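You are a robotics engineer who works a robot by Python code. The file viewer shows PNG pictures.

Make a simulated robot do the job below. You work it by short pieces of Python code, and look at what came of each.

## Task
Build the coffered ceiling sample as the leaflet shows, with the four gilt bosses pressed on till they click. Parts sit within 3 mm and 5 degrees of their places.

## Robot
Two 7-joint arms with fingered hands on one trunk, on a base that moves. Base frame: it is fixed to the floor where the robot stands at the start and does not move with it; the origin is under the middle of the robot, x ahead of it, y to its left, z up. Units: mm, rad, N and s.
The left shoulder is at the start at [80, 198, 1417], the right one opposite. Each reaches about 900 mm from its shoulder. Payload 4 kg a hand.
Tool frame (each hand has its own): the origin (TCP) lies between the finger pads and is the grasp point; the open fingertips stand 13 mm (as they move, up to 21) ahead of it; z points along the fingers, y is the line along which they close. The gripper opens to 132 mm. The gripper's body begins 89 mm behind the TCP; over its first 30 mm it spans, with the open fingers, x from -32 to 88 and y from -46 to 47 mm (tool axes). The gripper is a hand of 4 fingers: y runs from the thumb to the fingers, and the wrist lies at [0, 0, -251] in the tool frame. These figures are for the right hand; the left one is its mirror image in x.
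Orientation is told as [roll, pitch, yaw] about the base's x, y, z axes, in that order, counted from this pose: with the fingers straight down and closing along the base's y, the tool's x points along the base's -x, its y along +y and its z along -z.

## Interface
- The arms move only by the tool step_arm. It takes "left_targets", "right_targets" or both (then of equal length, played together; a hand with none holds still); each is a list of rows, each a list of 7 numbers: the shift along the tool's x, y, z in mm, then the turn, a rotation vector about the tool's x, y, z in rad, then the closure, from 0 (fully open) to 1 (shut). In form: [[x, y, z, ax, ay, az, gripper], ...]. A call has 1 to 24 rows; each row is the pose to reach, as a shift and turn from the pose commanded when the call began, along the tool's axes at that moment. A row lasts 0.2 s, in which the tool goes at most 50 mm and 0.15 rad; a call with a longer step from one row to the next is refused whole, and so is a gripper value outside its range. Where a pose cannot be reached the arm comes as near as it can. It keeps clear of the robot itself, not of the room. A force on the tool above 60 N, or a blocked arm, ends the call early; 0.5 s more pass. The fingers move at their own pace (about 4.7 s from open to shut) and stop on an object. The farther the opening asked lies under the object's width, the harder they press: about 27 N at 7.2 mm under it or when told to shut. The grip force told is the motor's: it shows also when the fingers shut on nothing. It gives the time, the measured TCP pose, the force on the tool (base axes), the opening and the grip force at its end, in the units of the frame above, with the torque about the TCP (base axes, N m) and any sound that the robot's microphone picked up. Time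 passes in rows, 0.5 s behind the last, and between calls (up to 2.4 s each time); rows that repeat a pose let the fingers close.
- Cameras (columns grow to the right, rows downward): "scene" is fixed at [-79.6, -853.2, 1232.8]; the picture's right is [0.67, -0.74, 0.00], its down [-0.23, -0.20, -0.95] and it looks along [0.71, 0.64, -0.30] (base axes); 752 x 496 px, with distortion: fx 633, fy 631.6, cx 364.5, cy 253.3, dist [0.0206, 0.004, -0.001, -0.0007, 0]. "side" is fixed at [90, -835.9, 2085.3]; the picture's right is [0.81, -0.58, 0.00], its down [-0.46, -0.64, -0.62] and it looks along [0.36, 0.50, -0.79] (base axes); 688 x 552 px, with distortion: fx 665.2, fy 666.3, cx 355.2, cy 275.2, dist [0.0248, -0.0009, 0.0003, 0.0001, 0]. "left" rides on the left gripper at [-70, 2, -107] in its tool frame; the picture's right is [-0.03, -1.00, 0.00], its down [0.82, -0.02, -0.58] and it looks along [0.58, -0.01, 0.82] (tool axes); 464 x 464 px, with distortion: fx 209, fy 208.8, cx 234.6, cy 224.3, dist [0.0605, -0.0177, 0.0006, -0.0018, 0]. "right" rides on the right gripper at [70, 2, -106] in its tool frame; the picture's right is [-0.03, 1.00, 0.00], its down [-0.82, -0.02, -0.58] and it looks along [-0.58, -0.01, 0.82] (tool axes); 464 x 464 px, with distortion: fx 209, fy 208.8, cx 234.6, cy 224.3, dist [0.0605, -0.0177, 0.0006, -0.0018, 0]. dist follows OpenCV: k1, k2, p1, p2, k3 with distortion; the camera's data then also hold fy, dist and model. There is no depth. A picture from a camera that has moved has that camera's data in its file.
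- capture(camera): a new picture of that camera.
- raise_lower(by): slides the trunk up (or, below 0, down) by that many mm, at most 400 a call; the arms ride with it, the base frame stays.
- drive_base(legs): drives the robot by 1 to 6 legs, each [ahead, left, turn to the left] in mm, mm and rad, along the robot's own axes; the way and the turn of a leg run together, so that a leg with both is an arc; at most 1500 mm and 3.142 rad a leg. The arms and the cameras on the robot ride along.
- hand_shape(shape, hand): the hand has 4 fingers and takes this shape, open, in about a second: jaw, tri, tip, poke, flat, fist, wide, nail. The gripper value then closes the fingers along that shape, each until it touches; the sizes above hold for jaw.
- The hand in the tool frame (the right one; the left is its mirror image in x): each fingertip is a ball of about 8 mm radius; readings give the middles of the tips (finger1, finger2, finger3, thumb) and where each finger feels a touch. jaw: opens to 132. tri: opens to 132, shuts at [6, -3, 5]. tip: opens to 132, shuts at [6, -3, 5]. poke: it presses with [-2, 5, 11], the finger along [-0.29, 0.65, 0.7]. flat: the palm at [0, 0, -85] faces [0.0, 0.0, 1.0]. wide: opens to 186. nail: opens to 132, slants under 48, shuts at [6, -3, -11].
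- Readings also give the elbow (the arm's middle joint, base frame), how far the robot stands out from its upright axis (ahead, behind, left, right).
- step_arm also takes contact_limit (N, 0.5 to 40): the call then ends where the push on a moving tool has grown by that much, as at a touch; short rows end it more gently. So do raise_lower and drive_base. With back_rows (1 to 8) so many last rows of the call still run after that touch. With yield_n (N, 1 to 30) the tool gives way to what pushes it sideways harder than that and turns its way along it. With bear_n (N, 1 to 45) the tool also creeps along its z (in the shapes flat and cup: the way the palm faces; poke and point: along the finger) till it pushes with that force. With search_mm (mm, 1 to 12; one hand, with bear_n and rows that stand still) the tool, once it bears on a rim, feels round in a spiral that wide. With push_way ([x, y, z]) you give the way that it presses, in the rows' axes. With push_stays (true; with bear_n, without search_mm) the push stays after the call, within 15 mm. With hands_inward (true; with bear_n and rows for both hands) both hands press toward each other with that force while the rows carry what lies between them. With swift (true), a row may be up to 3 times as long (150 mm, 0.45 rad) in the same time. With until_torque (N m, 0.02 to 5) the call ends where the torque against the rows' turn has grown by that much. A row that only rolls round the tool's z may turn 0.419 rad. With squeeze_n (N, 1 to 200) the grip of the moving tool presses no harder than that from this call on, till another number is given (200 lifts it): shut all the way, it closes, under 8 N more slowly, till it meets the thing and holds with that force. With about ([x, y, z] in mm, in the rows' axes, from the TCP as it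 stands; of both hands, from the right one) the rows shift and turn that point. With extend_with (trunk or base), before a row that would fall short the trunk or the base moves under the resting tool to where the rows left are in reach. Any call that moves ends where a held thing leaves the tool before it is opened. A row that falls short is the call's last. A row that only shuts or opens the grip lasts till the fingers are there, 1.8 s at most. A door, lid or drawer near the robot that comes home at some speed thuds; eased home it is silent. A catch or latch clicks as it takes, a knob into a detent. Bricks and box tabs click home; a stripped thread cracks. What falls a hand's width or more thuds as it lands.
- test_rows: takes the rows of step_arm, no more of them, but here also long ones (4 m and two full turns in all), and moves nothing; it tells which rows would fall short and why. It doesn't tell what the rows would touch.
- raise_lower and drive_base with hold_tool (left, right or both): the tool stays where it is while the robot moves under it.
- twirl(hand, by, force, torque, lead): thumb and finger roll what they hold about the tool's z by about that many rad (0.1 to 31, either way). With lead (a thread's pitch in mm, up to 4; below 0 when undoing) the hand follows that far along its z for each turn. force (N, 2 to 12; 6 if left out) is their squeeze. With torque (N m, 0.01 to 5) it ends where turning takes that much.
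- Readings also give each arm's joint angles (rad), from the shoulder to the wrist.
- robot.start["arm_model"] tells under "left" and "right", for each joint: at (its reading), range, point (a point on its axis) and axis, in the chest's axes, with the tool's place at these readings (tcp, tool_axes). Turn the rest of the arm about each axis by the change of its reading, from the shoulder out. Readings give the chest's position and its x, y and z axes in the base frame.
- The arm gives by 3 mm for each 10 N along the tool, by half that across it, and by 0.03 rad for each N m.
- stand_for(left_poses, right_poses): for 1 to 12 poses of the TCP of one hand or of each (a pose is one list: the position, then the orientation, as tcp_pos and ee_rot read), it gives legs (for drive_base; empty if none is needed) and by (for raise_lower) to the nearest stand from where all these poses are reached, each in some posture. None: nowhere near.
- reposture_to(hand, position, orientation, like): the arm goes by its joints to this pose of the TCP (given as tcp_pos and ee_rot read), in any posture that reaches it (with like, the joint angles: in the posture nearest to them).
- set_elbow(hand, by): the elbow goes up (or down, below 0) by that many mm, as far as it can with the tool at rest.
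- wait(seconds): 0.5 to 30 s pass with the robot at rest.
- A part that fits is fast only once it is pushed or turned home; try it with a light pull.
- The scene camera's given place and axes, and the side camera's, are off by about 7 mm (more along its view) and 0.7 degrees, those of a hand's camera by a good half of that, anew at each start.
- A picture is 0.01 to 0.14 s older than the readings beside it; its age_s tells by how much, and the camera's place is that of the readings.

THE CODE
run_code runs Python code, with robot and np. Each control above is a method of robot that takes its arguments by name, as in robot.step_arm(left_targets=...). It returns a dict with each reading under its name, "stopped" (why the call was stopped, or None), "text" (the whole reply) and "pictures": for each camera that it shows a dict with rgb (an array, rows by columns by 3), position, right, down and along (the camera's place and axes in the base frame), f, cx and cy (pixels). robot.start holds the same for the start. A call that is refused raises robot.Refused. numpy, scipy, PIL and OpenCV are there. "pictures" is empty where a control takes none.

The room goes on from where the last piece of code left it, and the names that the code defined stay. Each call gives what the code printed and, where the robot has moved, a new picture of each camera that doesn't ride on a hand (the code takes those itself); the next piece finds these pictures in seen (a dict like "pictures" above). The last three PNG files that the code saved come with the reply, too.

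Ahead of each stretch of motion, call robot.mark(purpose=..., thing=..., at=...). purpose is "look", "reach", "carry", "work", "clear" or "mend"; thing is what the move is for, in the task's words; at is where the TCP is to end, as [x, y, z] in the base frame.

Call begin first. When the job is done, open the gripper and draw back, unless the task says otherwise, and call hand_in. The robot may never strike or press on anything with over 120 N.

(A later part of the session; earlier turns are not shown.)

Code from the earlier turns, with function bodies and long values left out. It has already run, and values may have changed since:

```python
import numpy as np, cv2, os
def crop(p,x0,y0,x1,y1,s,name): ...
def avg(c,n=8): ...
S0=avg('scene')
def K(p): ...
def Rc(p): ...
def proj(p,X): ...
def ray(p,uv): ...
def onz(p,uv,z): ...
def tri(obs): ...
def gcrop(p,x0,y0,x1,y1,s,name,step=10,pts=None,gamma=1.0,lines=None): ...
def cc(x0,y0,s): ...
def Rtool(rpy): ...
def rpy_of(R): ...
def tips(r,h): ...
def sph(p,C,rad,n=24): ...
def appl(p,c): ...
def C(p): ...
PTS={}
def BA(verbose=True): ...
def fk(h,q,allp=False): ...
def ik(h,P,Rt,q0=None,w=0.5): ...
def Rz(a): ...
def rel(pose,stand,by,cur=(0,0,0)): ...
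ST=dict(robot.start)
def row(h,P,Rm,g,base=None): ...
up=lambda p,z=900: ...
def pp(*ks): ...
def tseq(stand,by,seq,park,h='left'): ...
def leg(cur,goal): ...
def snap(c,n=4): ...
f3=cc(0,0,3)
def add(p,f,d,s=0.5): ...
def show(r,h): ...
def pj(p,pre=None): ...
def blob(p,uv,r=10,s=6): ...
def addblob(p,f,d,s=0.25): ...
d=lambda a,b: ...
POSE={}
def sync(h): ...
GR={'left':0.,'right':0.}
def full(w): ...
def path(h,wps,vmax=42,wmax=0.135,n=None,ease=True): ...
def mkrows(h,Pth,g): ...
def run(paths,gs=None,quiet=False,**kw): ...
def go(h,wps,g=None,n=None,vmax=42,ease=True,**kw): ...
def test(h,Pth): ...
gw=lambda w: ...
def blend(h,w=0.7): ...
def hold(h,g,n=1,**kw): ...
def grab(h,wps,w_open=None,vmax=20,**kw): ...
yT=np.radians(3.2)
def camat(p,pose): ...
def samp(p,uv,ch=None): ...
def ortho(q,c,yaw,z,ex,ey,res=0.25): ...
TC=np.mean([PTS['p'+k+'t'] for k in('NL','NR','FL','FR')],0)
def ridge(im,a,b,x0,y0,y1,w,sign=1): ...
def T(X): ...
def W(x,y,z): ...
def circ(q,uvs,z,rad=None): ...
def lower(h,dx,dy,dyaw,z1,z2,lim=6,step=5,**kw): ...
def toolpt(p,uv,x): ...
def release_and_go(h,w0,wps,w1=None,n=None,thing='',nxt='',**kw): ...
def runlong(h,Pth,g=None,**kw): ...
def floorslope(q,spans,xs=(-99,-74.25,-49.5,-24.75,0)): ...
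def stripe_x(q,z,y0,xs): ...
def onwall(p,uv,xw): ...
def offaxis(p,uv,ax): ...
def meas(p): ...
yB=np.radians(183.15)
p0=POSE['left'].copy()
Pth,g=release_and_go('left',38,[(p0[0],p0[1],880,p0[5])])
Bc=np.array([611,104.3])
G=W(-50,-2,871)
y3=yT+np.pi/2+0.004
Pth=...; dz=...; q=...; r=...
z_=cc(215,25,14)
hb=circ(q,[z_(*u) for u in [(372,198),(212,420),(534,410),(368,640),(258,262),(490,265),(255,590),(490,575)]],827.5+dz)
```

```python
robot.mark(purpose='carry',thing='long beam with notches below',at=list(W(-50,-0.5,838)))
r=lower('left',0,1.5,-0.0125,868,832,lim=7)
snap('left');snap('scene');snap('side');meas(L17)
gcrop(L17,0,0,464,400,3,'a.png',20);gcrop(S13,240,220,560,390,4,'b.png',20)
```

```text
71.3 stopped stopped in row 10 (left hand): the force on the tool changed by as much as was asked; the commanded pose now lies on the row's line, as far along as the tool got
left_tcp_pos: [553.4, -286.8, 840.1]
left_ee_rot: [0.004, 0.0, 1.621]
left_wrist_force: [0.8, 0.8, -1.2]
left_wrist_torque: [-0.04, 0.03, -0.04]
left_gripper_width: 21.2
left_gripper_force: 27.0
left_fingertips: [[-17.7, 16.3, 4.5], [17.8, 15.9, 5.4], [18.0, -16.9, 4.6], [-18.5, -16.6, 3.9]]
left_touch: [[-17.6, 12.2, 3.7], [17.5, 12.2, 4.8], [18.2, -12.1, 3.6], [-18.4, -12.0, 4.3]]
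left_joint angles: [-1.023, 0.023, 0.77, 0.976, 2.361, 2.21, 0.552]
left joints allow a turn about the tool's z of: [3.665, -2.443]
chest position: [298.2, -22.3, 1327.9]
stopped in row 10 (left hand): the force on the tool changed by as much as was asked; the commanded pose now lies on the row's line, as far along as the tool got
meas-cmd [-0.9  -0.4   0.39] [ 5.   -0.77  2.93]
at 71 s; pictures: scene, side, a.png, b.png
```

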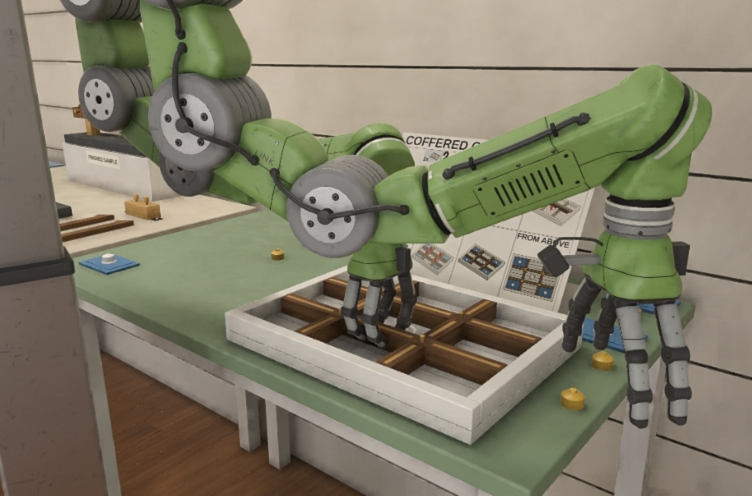

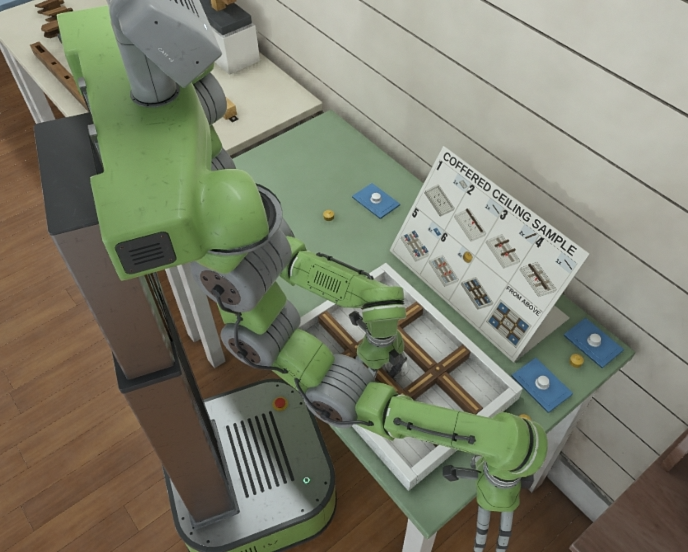

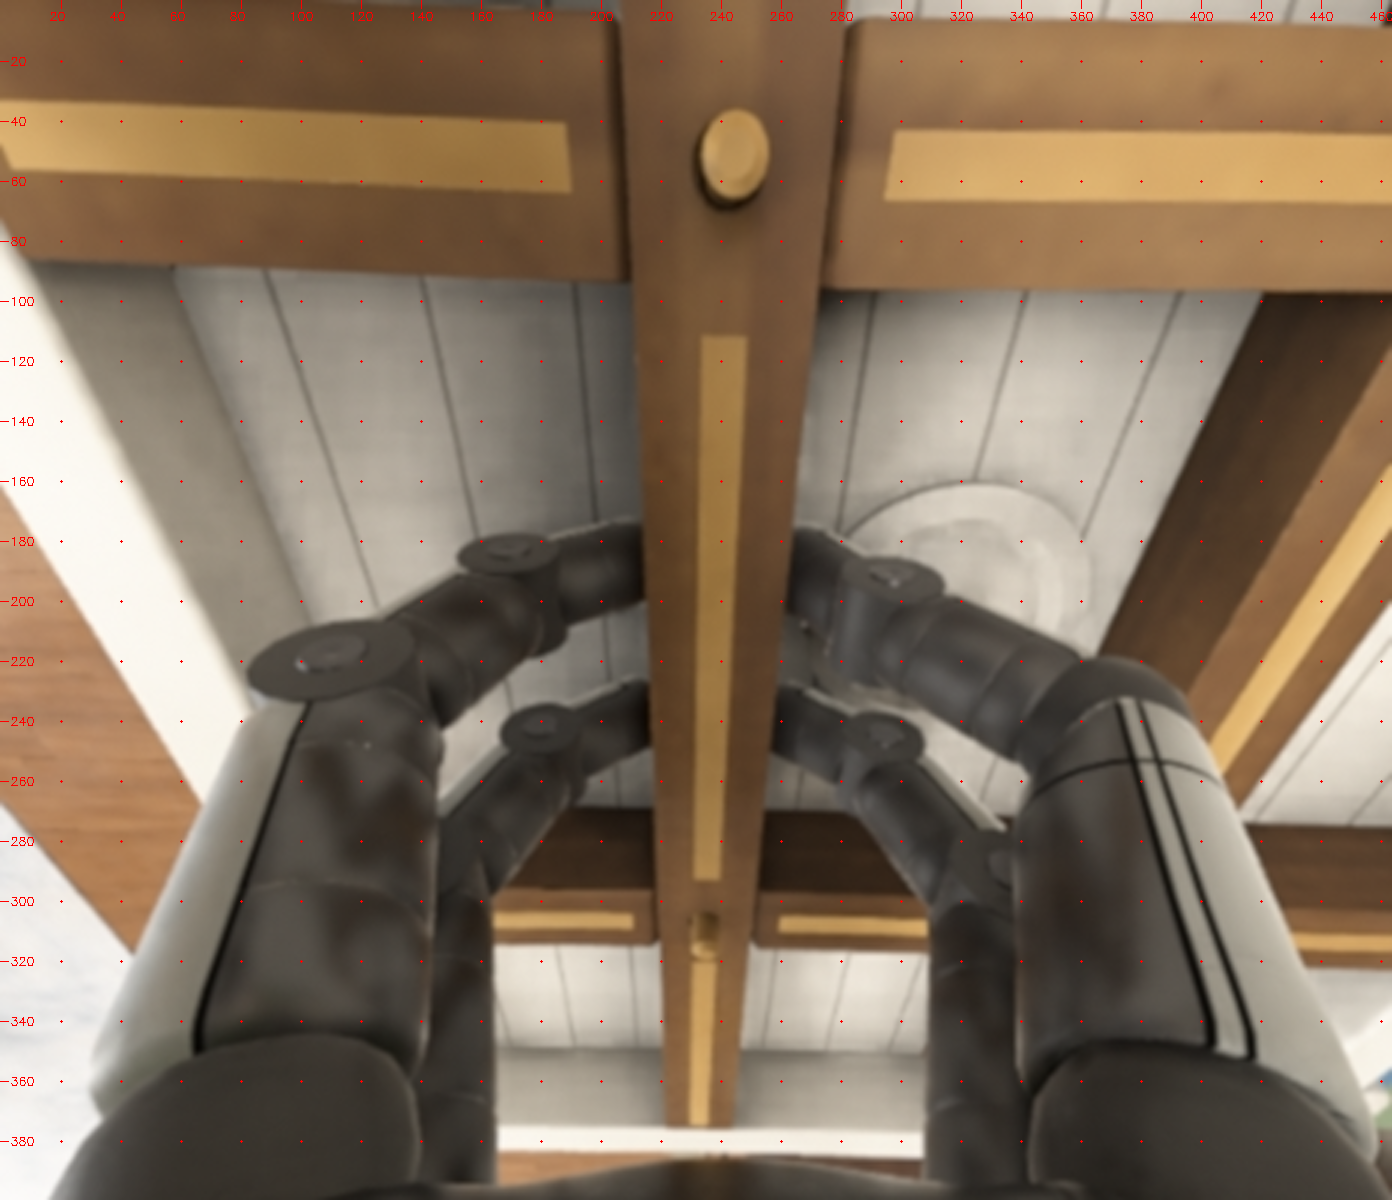

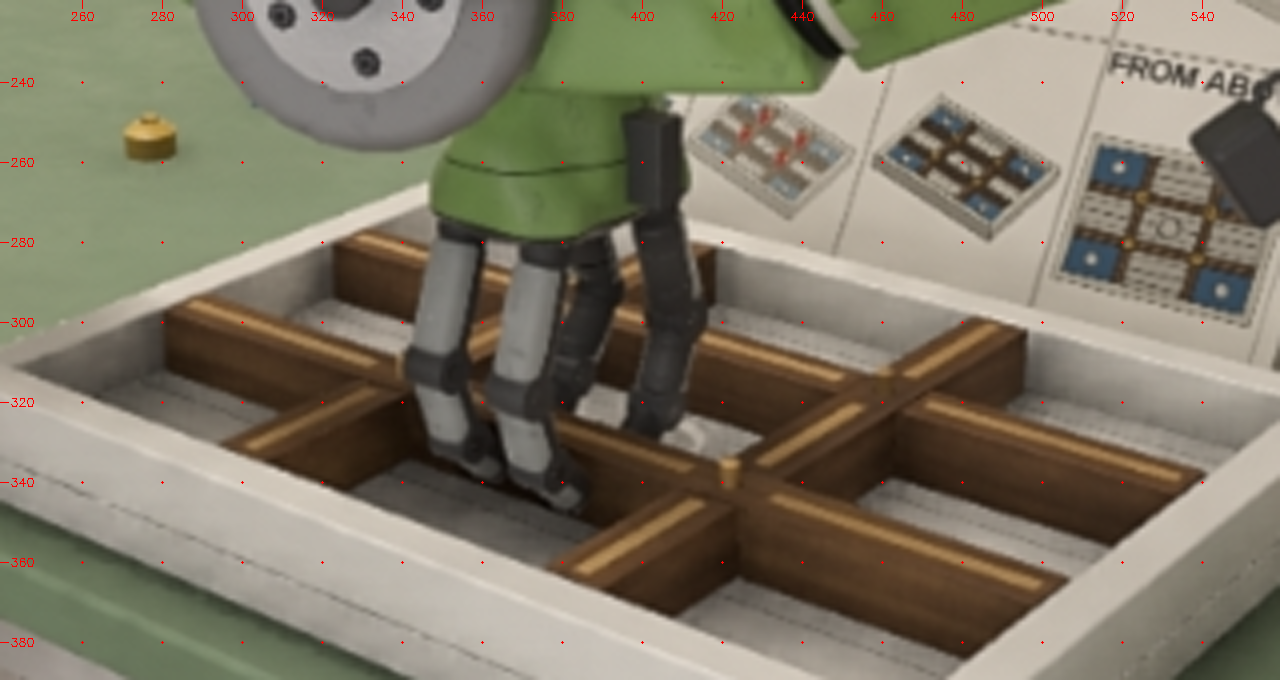

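```python
CUR=np.array([297.5,-21,-0.261])
def relp(p,stand,by=0):
    p=full(p);xy=Rz(CUR[2]-stand[2])@(p[:2]-np.array(stand[:2]))+CUR[:2];return np.r_[xy,p[2]-by,0,0,p[5]-stand[2]+CUR[2]]
def lrow(h,p,g=0.7):
    b=(POSE[h][:3],Rtool(POSE[h][3:]));w=row(h,p[:3],b[1],g,b);w[3:6]=[0,0,float(-(p[5]-POSE[h][5]))];return w
def tseq(stand,h,seq,park,by=0):
    o='right' if h=='left' else 'left'
    rows=[lrow(h,relp(p,stand,by)) for p in seq]
    pr=lrow(o,relp(park,stand,by)) if park is not None else lrow(o,POSE[o])
    r=robot.test_rows(**{h+'_targets':[lrow(h,POSE[h]+[0,0,50*(POSE[h][2]<860),0,0,0])]+rows,o+'_targets':[pr]*(len(rows)+1)})
    print(h,[l[:150] for l in r['text'].split('\n') if 'fingertips' not in l])
def pq(x,y,z,yaw,zu=885): return [(x,y,zu,yaw),(x,y,z,yaw),(x,y,zu,yaw)]
CELL={k:W(sx*100.3,sy*143,838) for k,sx,sy in[('FL',1,1),('NL',-1,1),('FR',1,-1),('NR',-1,-1)]}
PIN={k:W(sx*50,sy*75,857) for k,sx,sy in[('FL',1,1),('NL',-1,1),('FR',1,-1),('NR',-1,-1)]}
print(CELL)
for stand,by in [((330,-200,0.1),-20),((330,-130,0.15),-20),((345,-90,0.12),-20),((300,-200,0.25),-20)]:
    sr=np.array(stand[:2])+Rz(stand[2])@[80,-198];print(stand,sr,np.linalg.norm(sr-[1010,-490]))
    tseq(stand,'left',[(700,100,885,3.2),(620,330,885,3.2)]+pq(479,415,820,3.2)+[(620,330,885,3.2),(660,50,885,3.2)]+pq(*CELL['NL'],3.2)+pq(745,183,815,3.2)+pq(*PIN['NL'],3.2),None,by)
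    tseq(stand,'right',pq(837,-498,820,0)+pq(*CELL['NR'],0.05)+pq(1010,-490,820,0)+pq(*CELL['FR'],0.05),(745,183,885,3.2),by)
    tseq(stand,'right',pq(940,-502,815,0)+pq(*PIN['FL'],0.05)+pq(741,-539,815,0)+pq(*PIN['FR'],0.05)+pq(619,-553,815,-1.5)+pq(*PIN['NR'],-1.5),(745,183,885,3.2),by)
```

```text
{'FL': array([ 695.38, -135.03,  838.  ]), 'NL': array([ 495.1 , -146.23,  838.  ]), 'FR': array([ 711.35, -420.59,  838.  ]), 'NR': array([ 511.06, -431.78,  838.  ])}
(330, -200, 0.1) [ 429.37 -389.02] 589.3474328229294
left ["left hand would fall short: row 12 (row 12: the arm would meet the robot's body; short by 149.0 mm and 0.0 rad; another posture of the arm reaches the"]
right ["right hand would fall short: row 5, 6, 7, 8 (row 5: the arm would meet the robot's body; short by 151.0 mm and 0.017 rad; no clear posture reaches the"]
right ["right hand would fall short: row 11, 14, 15, 16, 17 (row 11: the arm would meet the robot's body; short by 71.0 mm and 0.017 rad; another posture of t"]
(330, -130, 0.15) [ 438.69 -313.82] 597.8573725964956
left ['every row is in reach']
right ["right hand would fall short: row 5, 6, 7, 8 (row 5: the arm would meet the robot's body; short by 151.0 mm and 0.017 rad; another posture of the arm r"]
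right ["right hand would fall short: row 8, 9, 10, 11, 12, 13, 14, 15, 16, 17, 18, 19 (row 8: the arm would meet the robot's body; short by 239.0 mm and 0.035"]
(345, -90, 0.12) [ 448.13 -277.  ] 600.8908734744796
left ["left hand would fall short: row 8, 9, 10, 11, 12 (row 8: the arm would meet the robot's body; short by 152.0 mm and 0.0 rad; another posture of the ar"]
right ['every row is in reach']
right ["right hand would fall short: row 8, 9, 10, 11, 12, 13, 14, 15, 16, 17, 18, 19 (row 8: the arm would meet the robot's body; short by 270.0 mm and 0.035"]
(300, -200, 0.25) [ 426.5  -372.05] 595.3025221766061
left ['every row is in reach']
right ["right hand would fall short: row 5, 6, 7, 8 (row 5: the arm would meet the robot's body; short by 154.0 mm and 0.017 rad; another posture of the arm r"]
right ["right hand would fall short: row 8, 11, 13, 14, 17, 18, 19 (row 8: the arm would meet the robot's body; short by 205.0 mm and 0.035 rad; no clear post"]
at 71 s; pictures: scene, side
```

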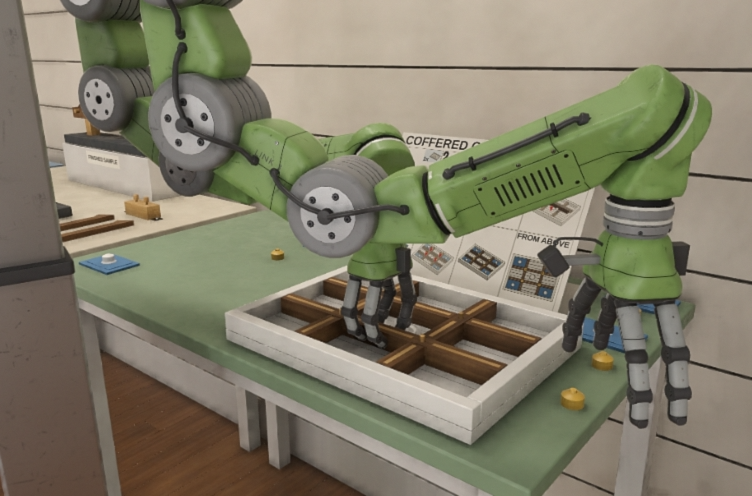

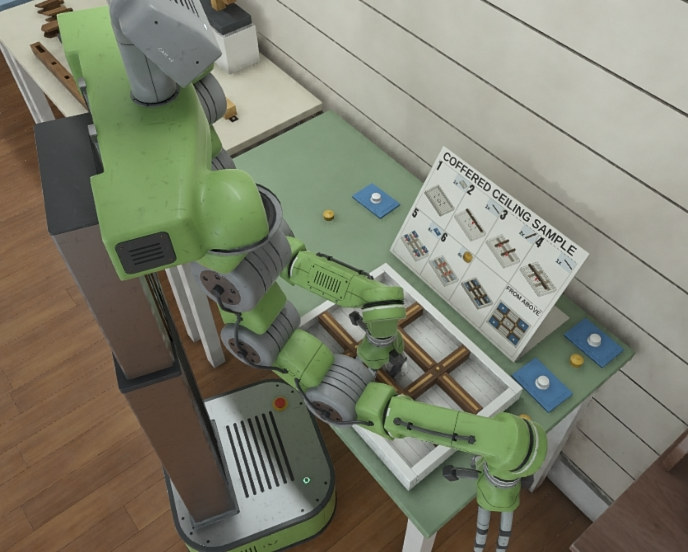

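```python
for stand,by in [((345,-190,0.1),0),((360,-200,0.0),0)]:
    sr=np.array(stand[:2])+Rz(stand[2])@[80,-198];print(stand,sr,np.linalg.norm(sr-[1010,-490]))
    tseq(stand,'left',[(700,100,885,3.2),(620,330,885,3.2)]+pq(479,415,820,3.2)+[(620,330,885,3.2),(660,50,885,3.2)]+pq(*CELL['NL'],3.2)+[(745,183,885,3.2)],None,by)
    tseq(stand,'right',pq(1010,-490,820,0)+pq(*CELL['FR'],0.05),(745,183,885,3.2),by)
for stand,by in [((290,-200,0.0),0),((310,-200,-0.1),0),((325,-200,-0.17),0)]:
    sr=np.array(stand[:2])+Rz(stand[2])@[80,-198];print(stand,sr,np.linalg.norm(sr-[940,-502]))
    tseq(stand,'right',pq(837,-498,820,0)+pq(*CELL['NR'],0.05),(745,183,885,3.2),by)
    tseq(stand,'right',pq(940,-502,815,0)+pq(*PIN['FL'],0.05)+pq(741,-539,815,0)+pq(*PIN['FR'],0.05)+pq(619,-553,815,-1.5)+pq(*PIN['NR'],-1.5),(745,183,885,3.2),by)
    tseq(stand,'left',pq(745,183,815,3.2)+pq(*PIN['NL'],3.2),(800,-540,885,0),by)
```

```text
(345, -190, 0.1) [ 444.37 -379.02] 576.4164588547594
left ['every row is in reach']
right ['every row is in reach']
(360, -200, 0.0) [ 440. -398.] 577.3768266912
left ["left hand would fall short: row 12 (row 12: the arm would meet the robot's body; short by 206.0 mm and 0.0 rad; another posture of the arm reaches the"]
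right ['every row is in reach']
(290, -200, 0.0) [ 370. -398.] 579.4100447869367
right ["right hand would fall short: row 5, 6, 7 (row 5: the arm would meet the robot's body; short by 36.0 mm and 0.0 rad; no clear posture reaches the last "]
right ['every row is in reach']
left ['every row is in reach']
(310, -200, -0.1) [ 369.83 -405.  ] 578.3593451295841
right ['every row is in reach']
right ['every row is in reach']
left ['right hand would fall short: row 1 (row 1: the arm would meet the other arm; short by 40.0 mm and 0.07 rad; the last pose is in reach with the trunk m']
(325, -200, -0.17) [ 370.35 -408.68] 577.2444747909763
right ['every row is in reach']
right ['every row is in reach']
left ['right hand would fall short: row 1, 2 (row 1: the arm would meet the other arm; short by 75.0 mm and 0.14 rad; the last pose is in reach with the trun']
at 71 s; pictures: scene, side
```

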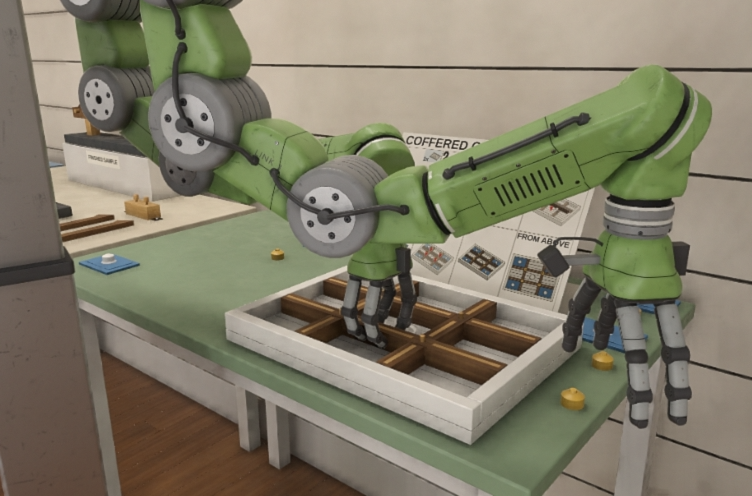

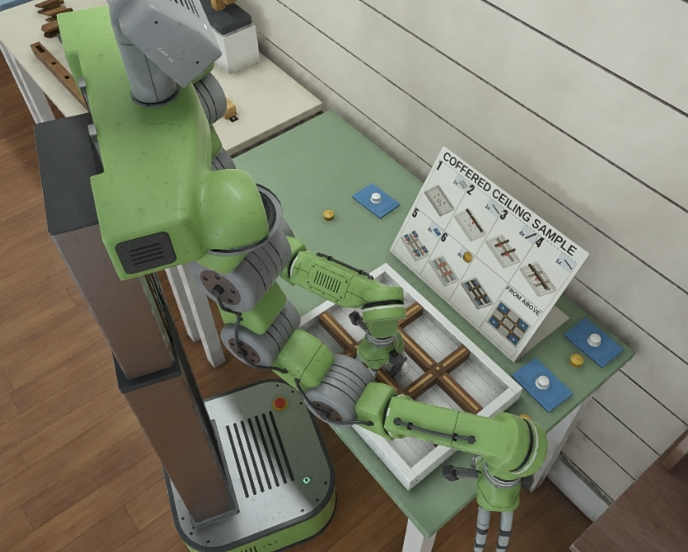

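```python
p0=POSE['left'].copy()
robot.mark(purpose='clear',thing='long beam with notches below',at=[p0[0],p0[1],888])
Pth,g=release_and_go('left',36,[(p0[0],p0[1],888,p0[5])],w1=70);r=run({'left':Pth},{'left':g},quiet=True)
K3=np.array([882.4,156.6]);y4=np.radians(186.8)
OFF={'left':np.array([-6.,-3,0]),'right':np.array([6.,-3,0])}
def tcp_for(h,xy,z,yaw,off=None): 
    o=Rtool([0,0,yaw])@(OFF[h] if off is None else off);return (xy[0]-o[0],xy[1]-o[1],z,yaw)
Hh=tcp_for('left',K3,848,y4)
robot.mark(purpose='reach',thing='first blue panel',at=list(Hh[:3]))
r=robot.hand_shape(shape='tri',hand='left');ST.update(r);GR['left']=0;show(r,'left')
Pth=path('left',[(680,-10,895,2.45),(Hh[0]-30,Hh[1]-8,875,y4-0.08),Hh],n=17)
if test('left',Pth):
    r=run({'left':Pth},{'left':gw(38)})
    snap('left');m=meas(L18);q=camat(L18,POSE['left'])
    gcrop(L18,0,0,464,400,3,'a.png',20,pts=proj(q,[np.r_[K3,822]]),lines=[sph(q,POSE['left'][:3]+Rtool(POSE['left'][3:])@t,7) for t in ST['left_fingertips']])
```

```text
74.3 stopped None
left_tcp_pos: [553.6, -287.0, 888.2]
left_ee_rot: [0.002, 0.0, 1.623]
left_wrist_force: [0.5, 0.2, -0.2]
left_wrist_torque: [-0.01, 0.0, 0.0]
left_gripper_width: 125.9
left_gripper_force: 0.2
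left_fingertips: [[-18.6, 73.7, 5.7], [17.9, 72.7, 5.1], [18.0, -72.9, 4.6], [-18.4, -72.9, 5.6]]
left_joint angles: [-1.023, -0.009, 0.911, 0.969, 2.243, 2.386, 0.436]
chest position: [298.0, -22.2, 1327.9]
17 every row is in reach
78.3 stopped None
left_tcp_pos: [888.2, 154.3, 847.0]
left_ee_rot: [-0.004, -0.003, -3.021]
left_wrist_force: [0.3, -0.5, 0.4]
left_wrist_torque: [-0.03, 0.01, -0.01]
left_gripper_width: 37.1
left_gripper_force: 0.1
left_fingertips: [[-17.5, 27.5, 4.8], [17.4, 27.5, 5.1], [18.0, -27.0, 5.1], [-18.4, -26.4, 4.5]]
left_joint angles: [0.269, 0.094, 0.681, 1.019, 2.328, 2.255, 0.874]
left joints allow a turn about the tool's z of: [4.014, -2.269]
chest position: [297.1, -20.3, 1328.1]
meas-cmd [ 0.34 -0.3  -1.26] [-2.98 -3.07  2.86]
at 78 s; pictures: scene, side, a.png
```

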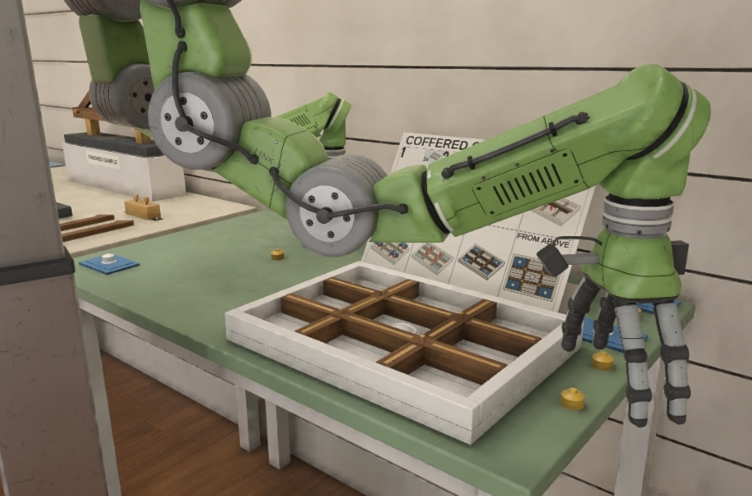

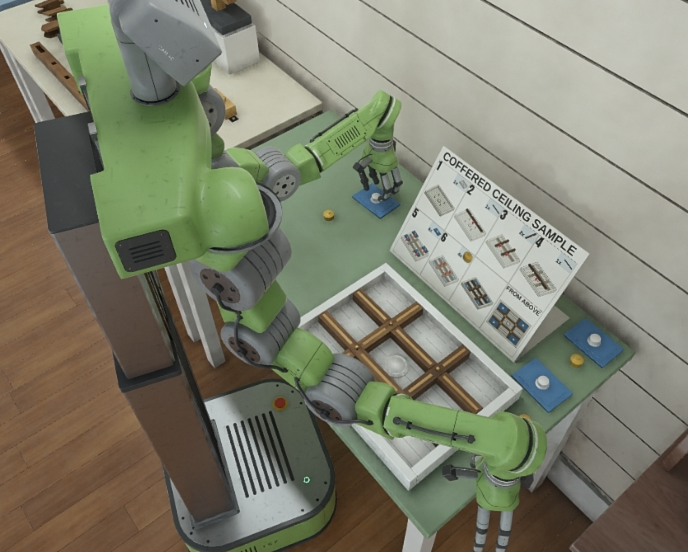

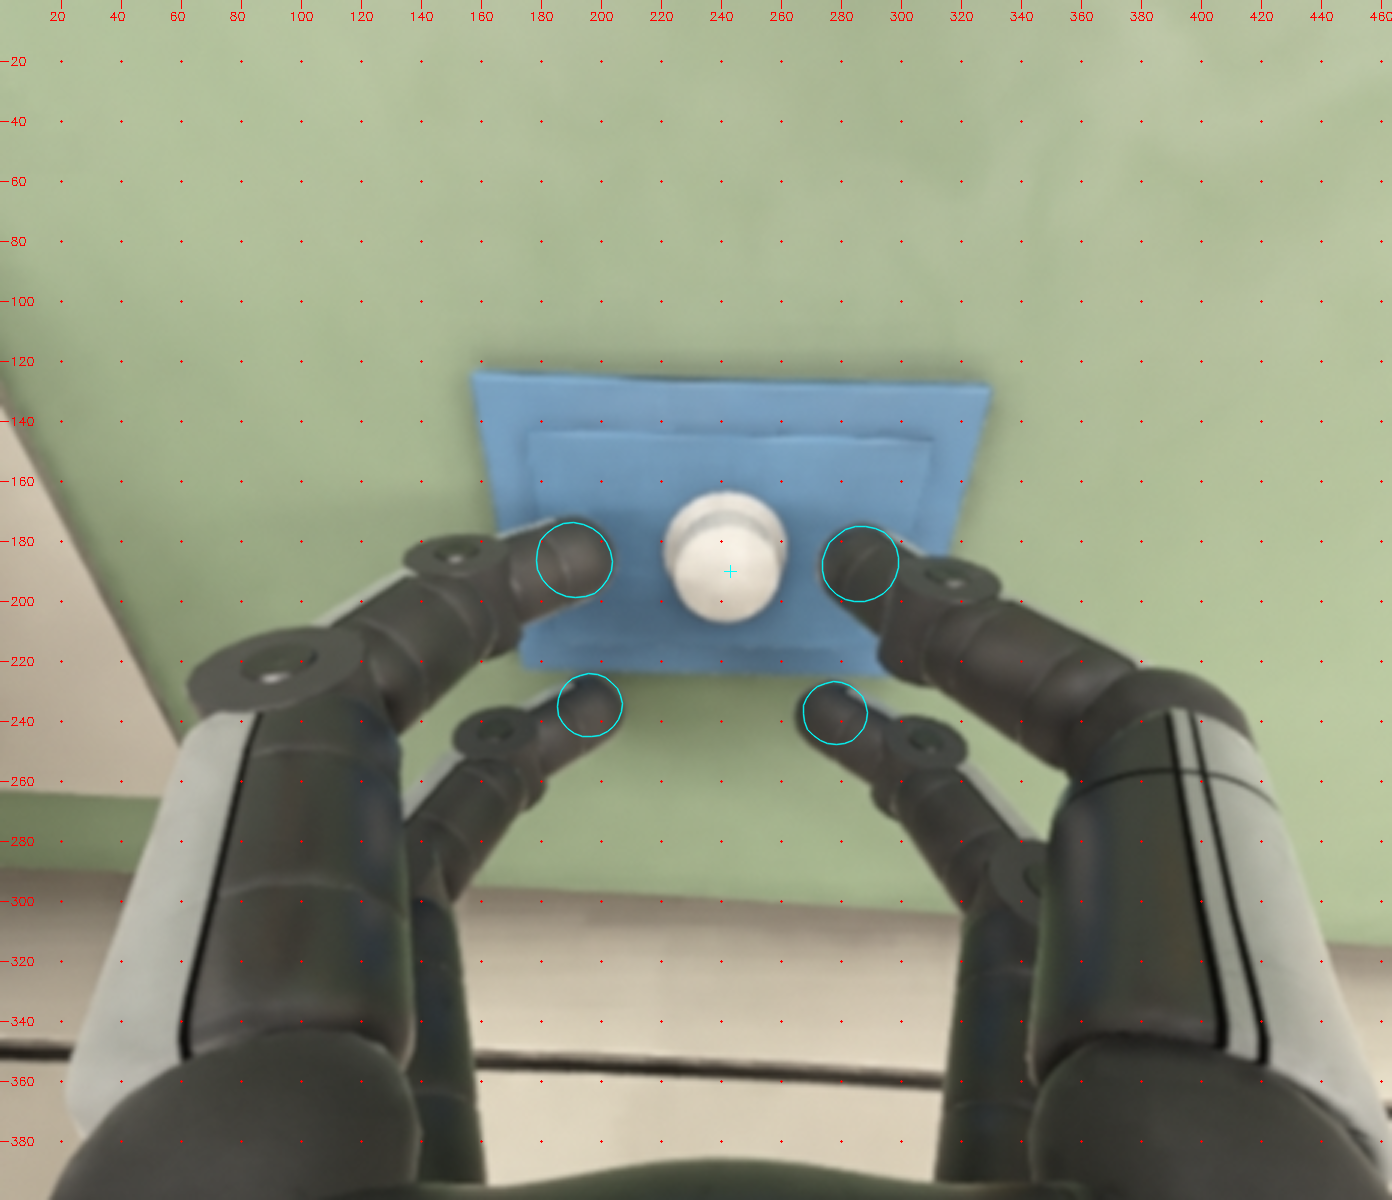

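```python
def circw(q,uvs,z,rad=None):
    c=circ(q,uvs,z,rad);return np.r_[W(c[0],c[1],0)[:2],c[2]]
POSE['left'][2]-=0.8;q=camat(L18,POSE['left'])
cs=np.array([onz(q,f3(*u),806) for u in[(470,372),(994,386),(522,668)]]);print(cs,(cs[1]+cs[2])/2,np.linalg.norm(cs[1]-cs[0]),np.linalg.norm(cs[2]-cs[0]),np.degrees(np.arctan2(*(cs[1]-cs[0])[1::-1])))
print(circw(q,[f3(*u) for u in[(673,574),(781,576),(727,623),(727,526),(689,609),(765,610)]],822))
print(circw(q,[f3(*u) for u in[(663,548),(788,550),(727,491),(680,510),(772,511)]],808))
gcrop(L18,200,150,290,220,12,'a.png',10)
gcrop(S0,550,380,595,415,24,'b.png',5)
gcrop(L15,270,280,320,320,20,'c.png',5)
```

```text
[[852.75  96.77 806.  ]
 [839.52 206.56 806.  ]
 [927.82 105.33 806.  ]] [883.67 155.94 806.  ] 110.58524640784195 75.55871537773363 96.87166063452158
[883.65 156.28  12.27]
[884.07 156.14  15.39]
at 78 s; pictures: a.png, b.png, c.png
```

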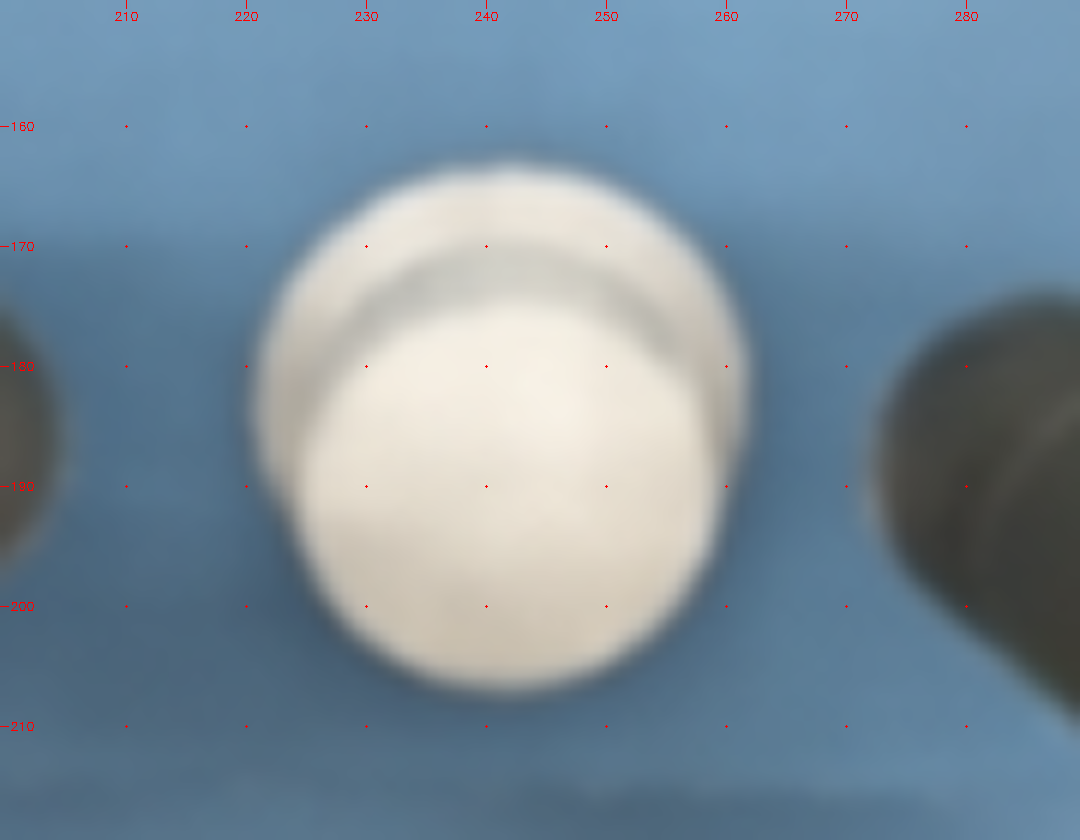

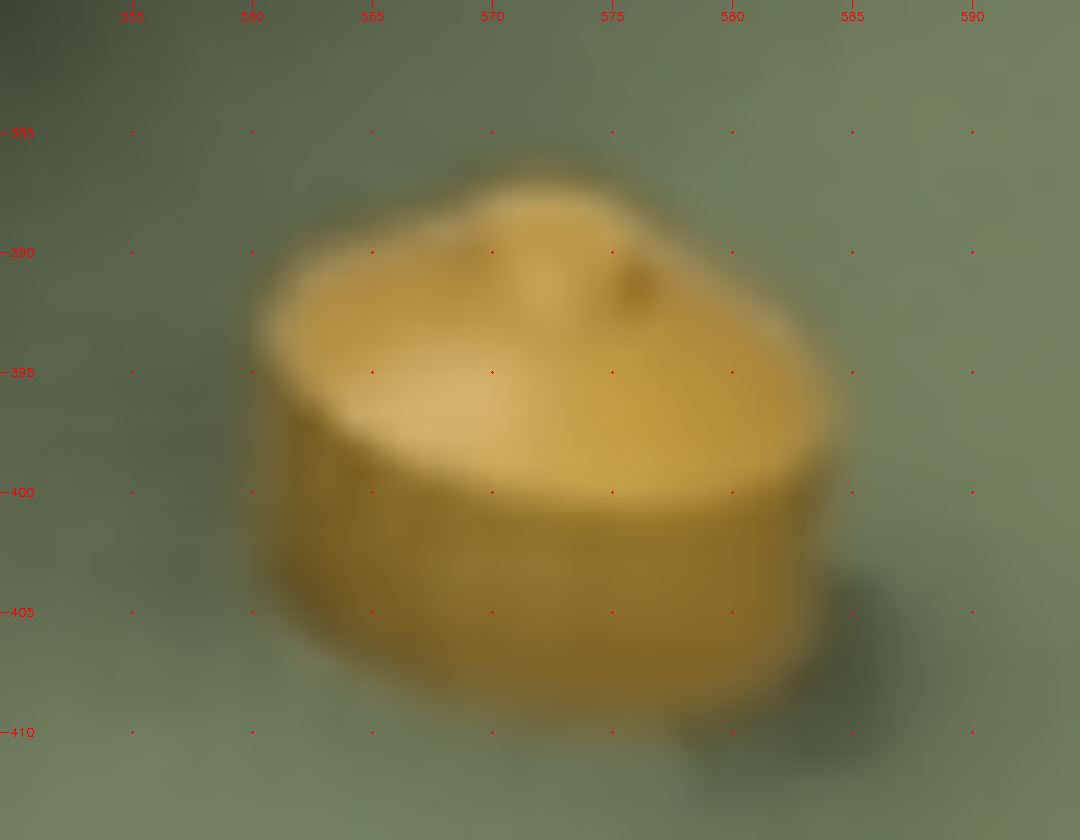

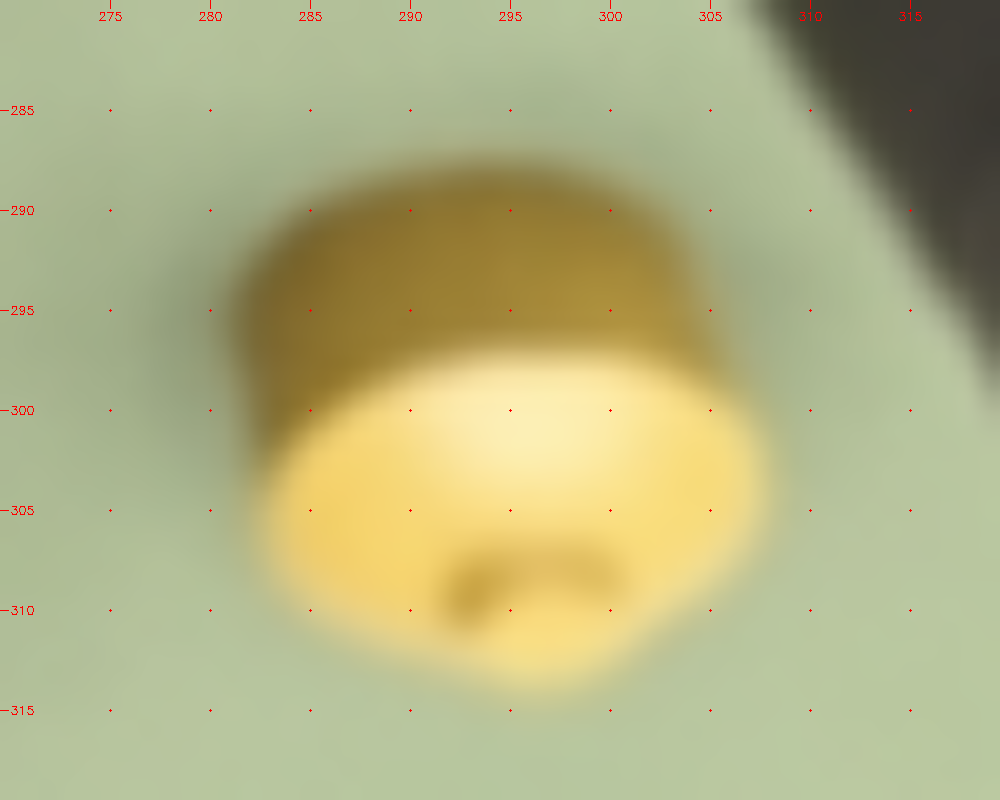

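```python
K3=np.array([883.7,156.1]);y4=np.radians(96.8)
OFF={'left':np.array([-18.,0,0]),'right':np.array([18.,0,0])}
Hh=tcp_for('left',K3,838,y4)
robot.mark(purpose='reach',thing='first blue panel',at=list(Hh[:3]))
r=go('left',[Hh],g=gw(37))
snap('left');m=meas(L19);q=camat(L19,POSE['left'])
def ring(c,z,rad,n=40): t=np.linspace(0,2*np.pi,n+1);return np.c_[c[0]+rad*np.cos(t),c[1]+rad*np.sin(t),np.full(n+1,z)]
gcrop(L19,120,60,360,270,5,'a.png',20,lines=[proj(q,ring(K3,822,12))]+[sph(q,POSE['left'][:3]+Rtool(POSE['left'][3:])@t,7.5) for t in ST['left_fingertips']])
```

```text
81.4 stopped None
left_tcp_pos: [886.5, 138.5, 839.0]
left_ee_rot: [0.003, 0.003, 1.693]
left_wrist_force: [0.4, 0.2, 0.3]
left_wrist_torque: [-0.01, 0.0, -0.02]
left_gripper_width: 37.1
left_gripper_force: 0.0
left_fingertips: [[-17.5, 27.5, 4.8], [17.4, 27.5, 5.1], [18.0, -27.0, 5.1], [-18.4, -26.4, 4.5]]
left_joint angles: [0.239, 0.021, 0.836, 0.874, 2.4, 2.149, -0.602]
left joints allow a turn about the tool's z of: [2.443, -3.665]
chest position: [297.1, -20.4, 1328.1]
meas-cmd [0.56 0.44 0.64] [3.62 2.13 3.01]
at 81 s; pictures: scene, side, a.png
```

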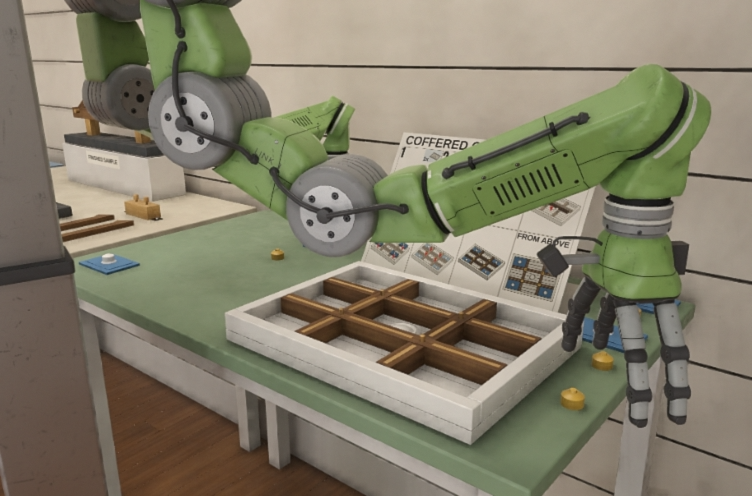

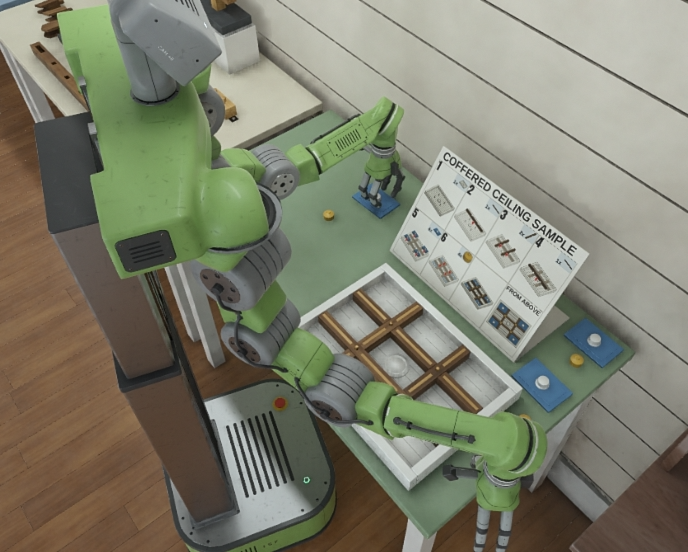

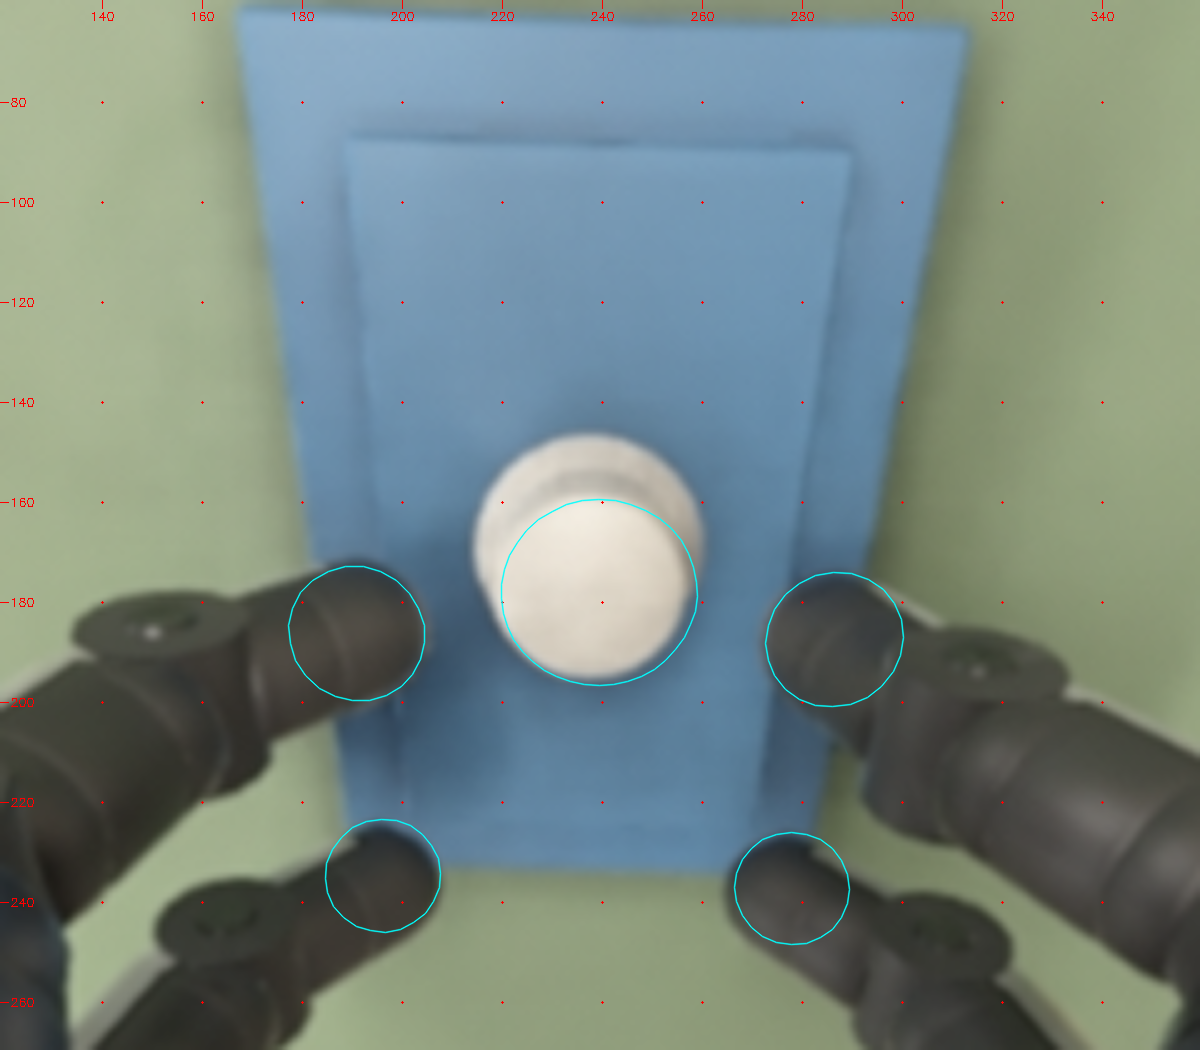

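```python
K3=K3+[-1.1,0.3]
Hh=tcp_for('left',K3,821,y4)
robot.mark(purpose='reach',thing='first blue panel',at=list(Hh[:3]))
r=grab('left',[Hh],squeeze_n=16)
snap('left');m=meas(L20);q=camat(L20,POSE['left'])
gcrop(L20,80,30,400,300,4,'a.png',20,lines=[proj(q,ring(K3,822,12))])
```

```text
84.3 stopped None
left_tcp_pos: [884.7, 138.2, 821.8]
left_ee_rot: [0.004, -0.002, 1.689]
left_wrist_force: [0.4, -0.2, -0.7]
left_mean force: [-0.31, 0.01, 1.77]
left_wrist_torque: [-0.02, -0.01, 0.01]
left_gripper_width: 20.1
left_gripper_force: 15.6
left_fingertips: [[-17.6, 14.8, 3.8], [18.4, 13.2, 0.4], [18.2, 3.3, 0.3], [-18.7, -19.1, 3.8]]
left_touch: [[-18.6, 9.9, 4.9], -, -, [-19.1, -14.6, 5.0]]
left_joint angles: [0.237, 0.033, 0.787, 0.871, 2.431, 2.093, -0.569]
left joints allow a turn about the tool's z of: [2.618, -3.665]
chest position: [297.2, -20.4, 1328.1]
meas-cmd [-0.32 -0.35  0.13] [ 4.16 -0.55  0.69]
at 84 s; pictures: scene, side, a.png
```

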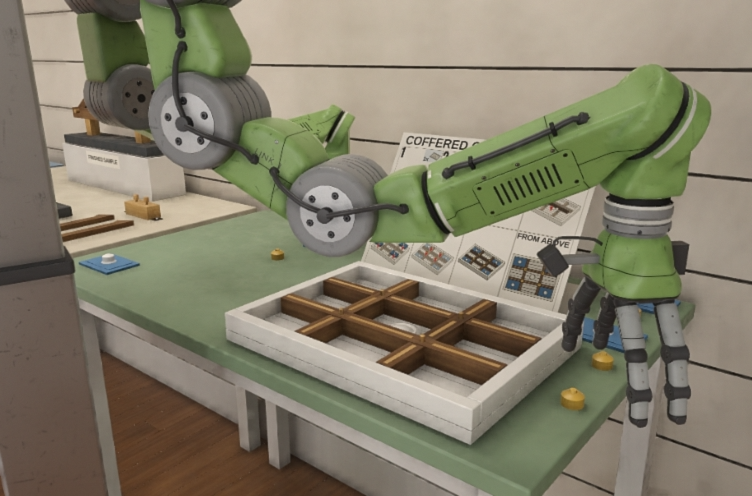

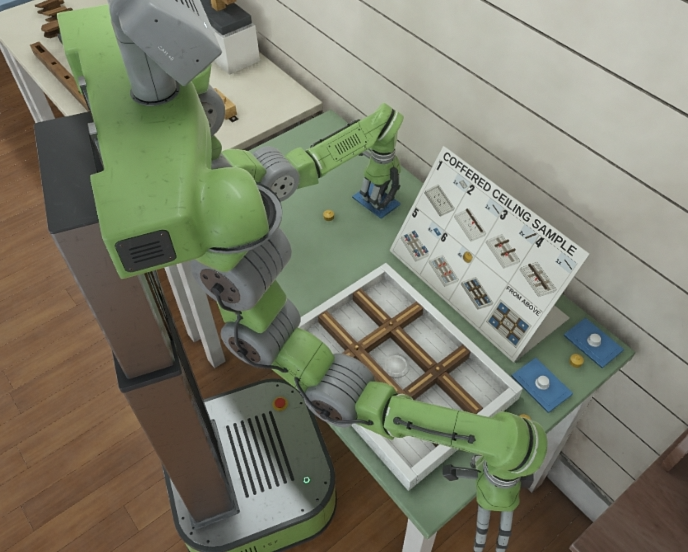

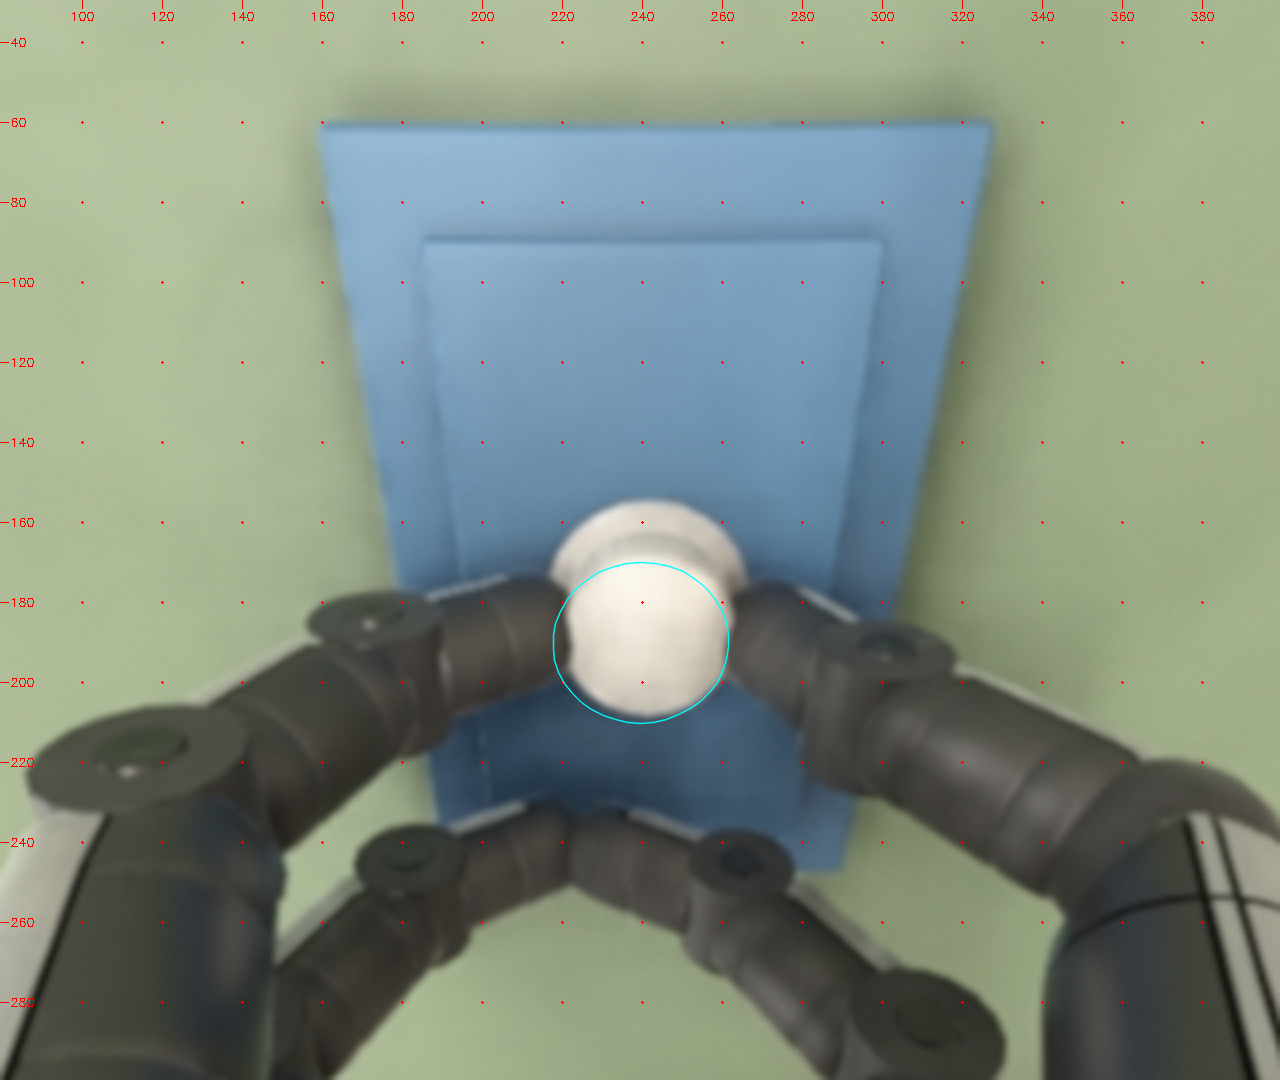

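```python
e=cc(80,30,4)
cs=np.array([onz(q,e(*u),806) for u in[(318,123),(995,121),(842,872)]]);ctr=(cs[0]+cs[2])/2;yp=np.arctan2(*(cs[1]-cs[2])[1::-1])
print(cs,ctr,np.degrees(yp),np.degrees(np.arctan2(*(cs[1]-cs[0])[1::-1])),np.linalg.norm(cs[1]-cs[0]),np.linalg.norm(cs[2]-cs[1]))
off=Rtool(POSE['left'][3:]).T@(ctr-POSE['left'][:3]);dyaw=yp-POSE['left'][5];print(off,dyaw)
G=tcp_for('left',W(100,142,0),871,yT+np.pi/2-dyaw,off);p0=POSE['left'].copy()
Pth=path('left',[(p0[0],p0[1],845,p0[5]),(790,95,882,p0[5]-0.03),(G[0]+2,G[1]+25,884,G[3]),G],vmax=36)
if test('left',Pth):
    robot.mark(purpose='carry',thing='first blue panel',at=list(G[:3]))
    r=run({'left':Pth})
    snap('left');snap('scene');snap('side');meas(L21)
    gcrop(L21,60,0,420,330,4,'a.png',20);gcrop(S14,290,230,440,320,8,'b.png',20)
```

```text
[[838.82 206.2  806.  ]
 [912.86 217.06 806.  ]
 [929.09 108.   806.  ]] [883.95 157.1  806.  ] 98.45962844083567 8.344593874475263 74.83798584446222 110.2681834654976
[-18.54  -1.42  15.  ] 0.028965980652322365
13 every row is in reach
87.5 stopped None
left_tcp_pos: [694.1, -154.4, 871.3]
left_ee_rot: [0.004, 0.002, 1.602]
left_wrist_force: [-0.2, -0.3, -0.5]
left_wrist_torque: [0.0, 0.02, 0.03]
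left_gripper_width: 20.0
left_gripper_force: 15.9
left_fingertips: [[-17.6, 14.8, 3.8], [18.4, 13.2, 0.4], [18.2, 3.3, 0.3], [-18.7, -19.1, 3.8]]
left_touch: [[-19.5, 9.2, 4.8], -, -, [-18.7, -13.0, 5.1]]
left_joint angles: [-0.581, -0.204, 0.925, 1.162, 2.232, 2.405, -0.038]
left joints allow a turn about the tool's z of: [3.142, -3.316]
chest position: [297.1, -20.7, 1331.4]
meas-cmd [-0.7   0.83  0.79] [4.47 1.61 4.15]
at 88 s; pictures: scene, side, a.png, b.png
```

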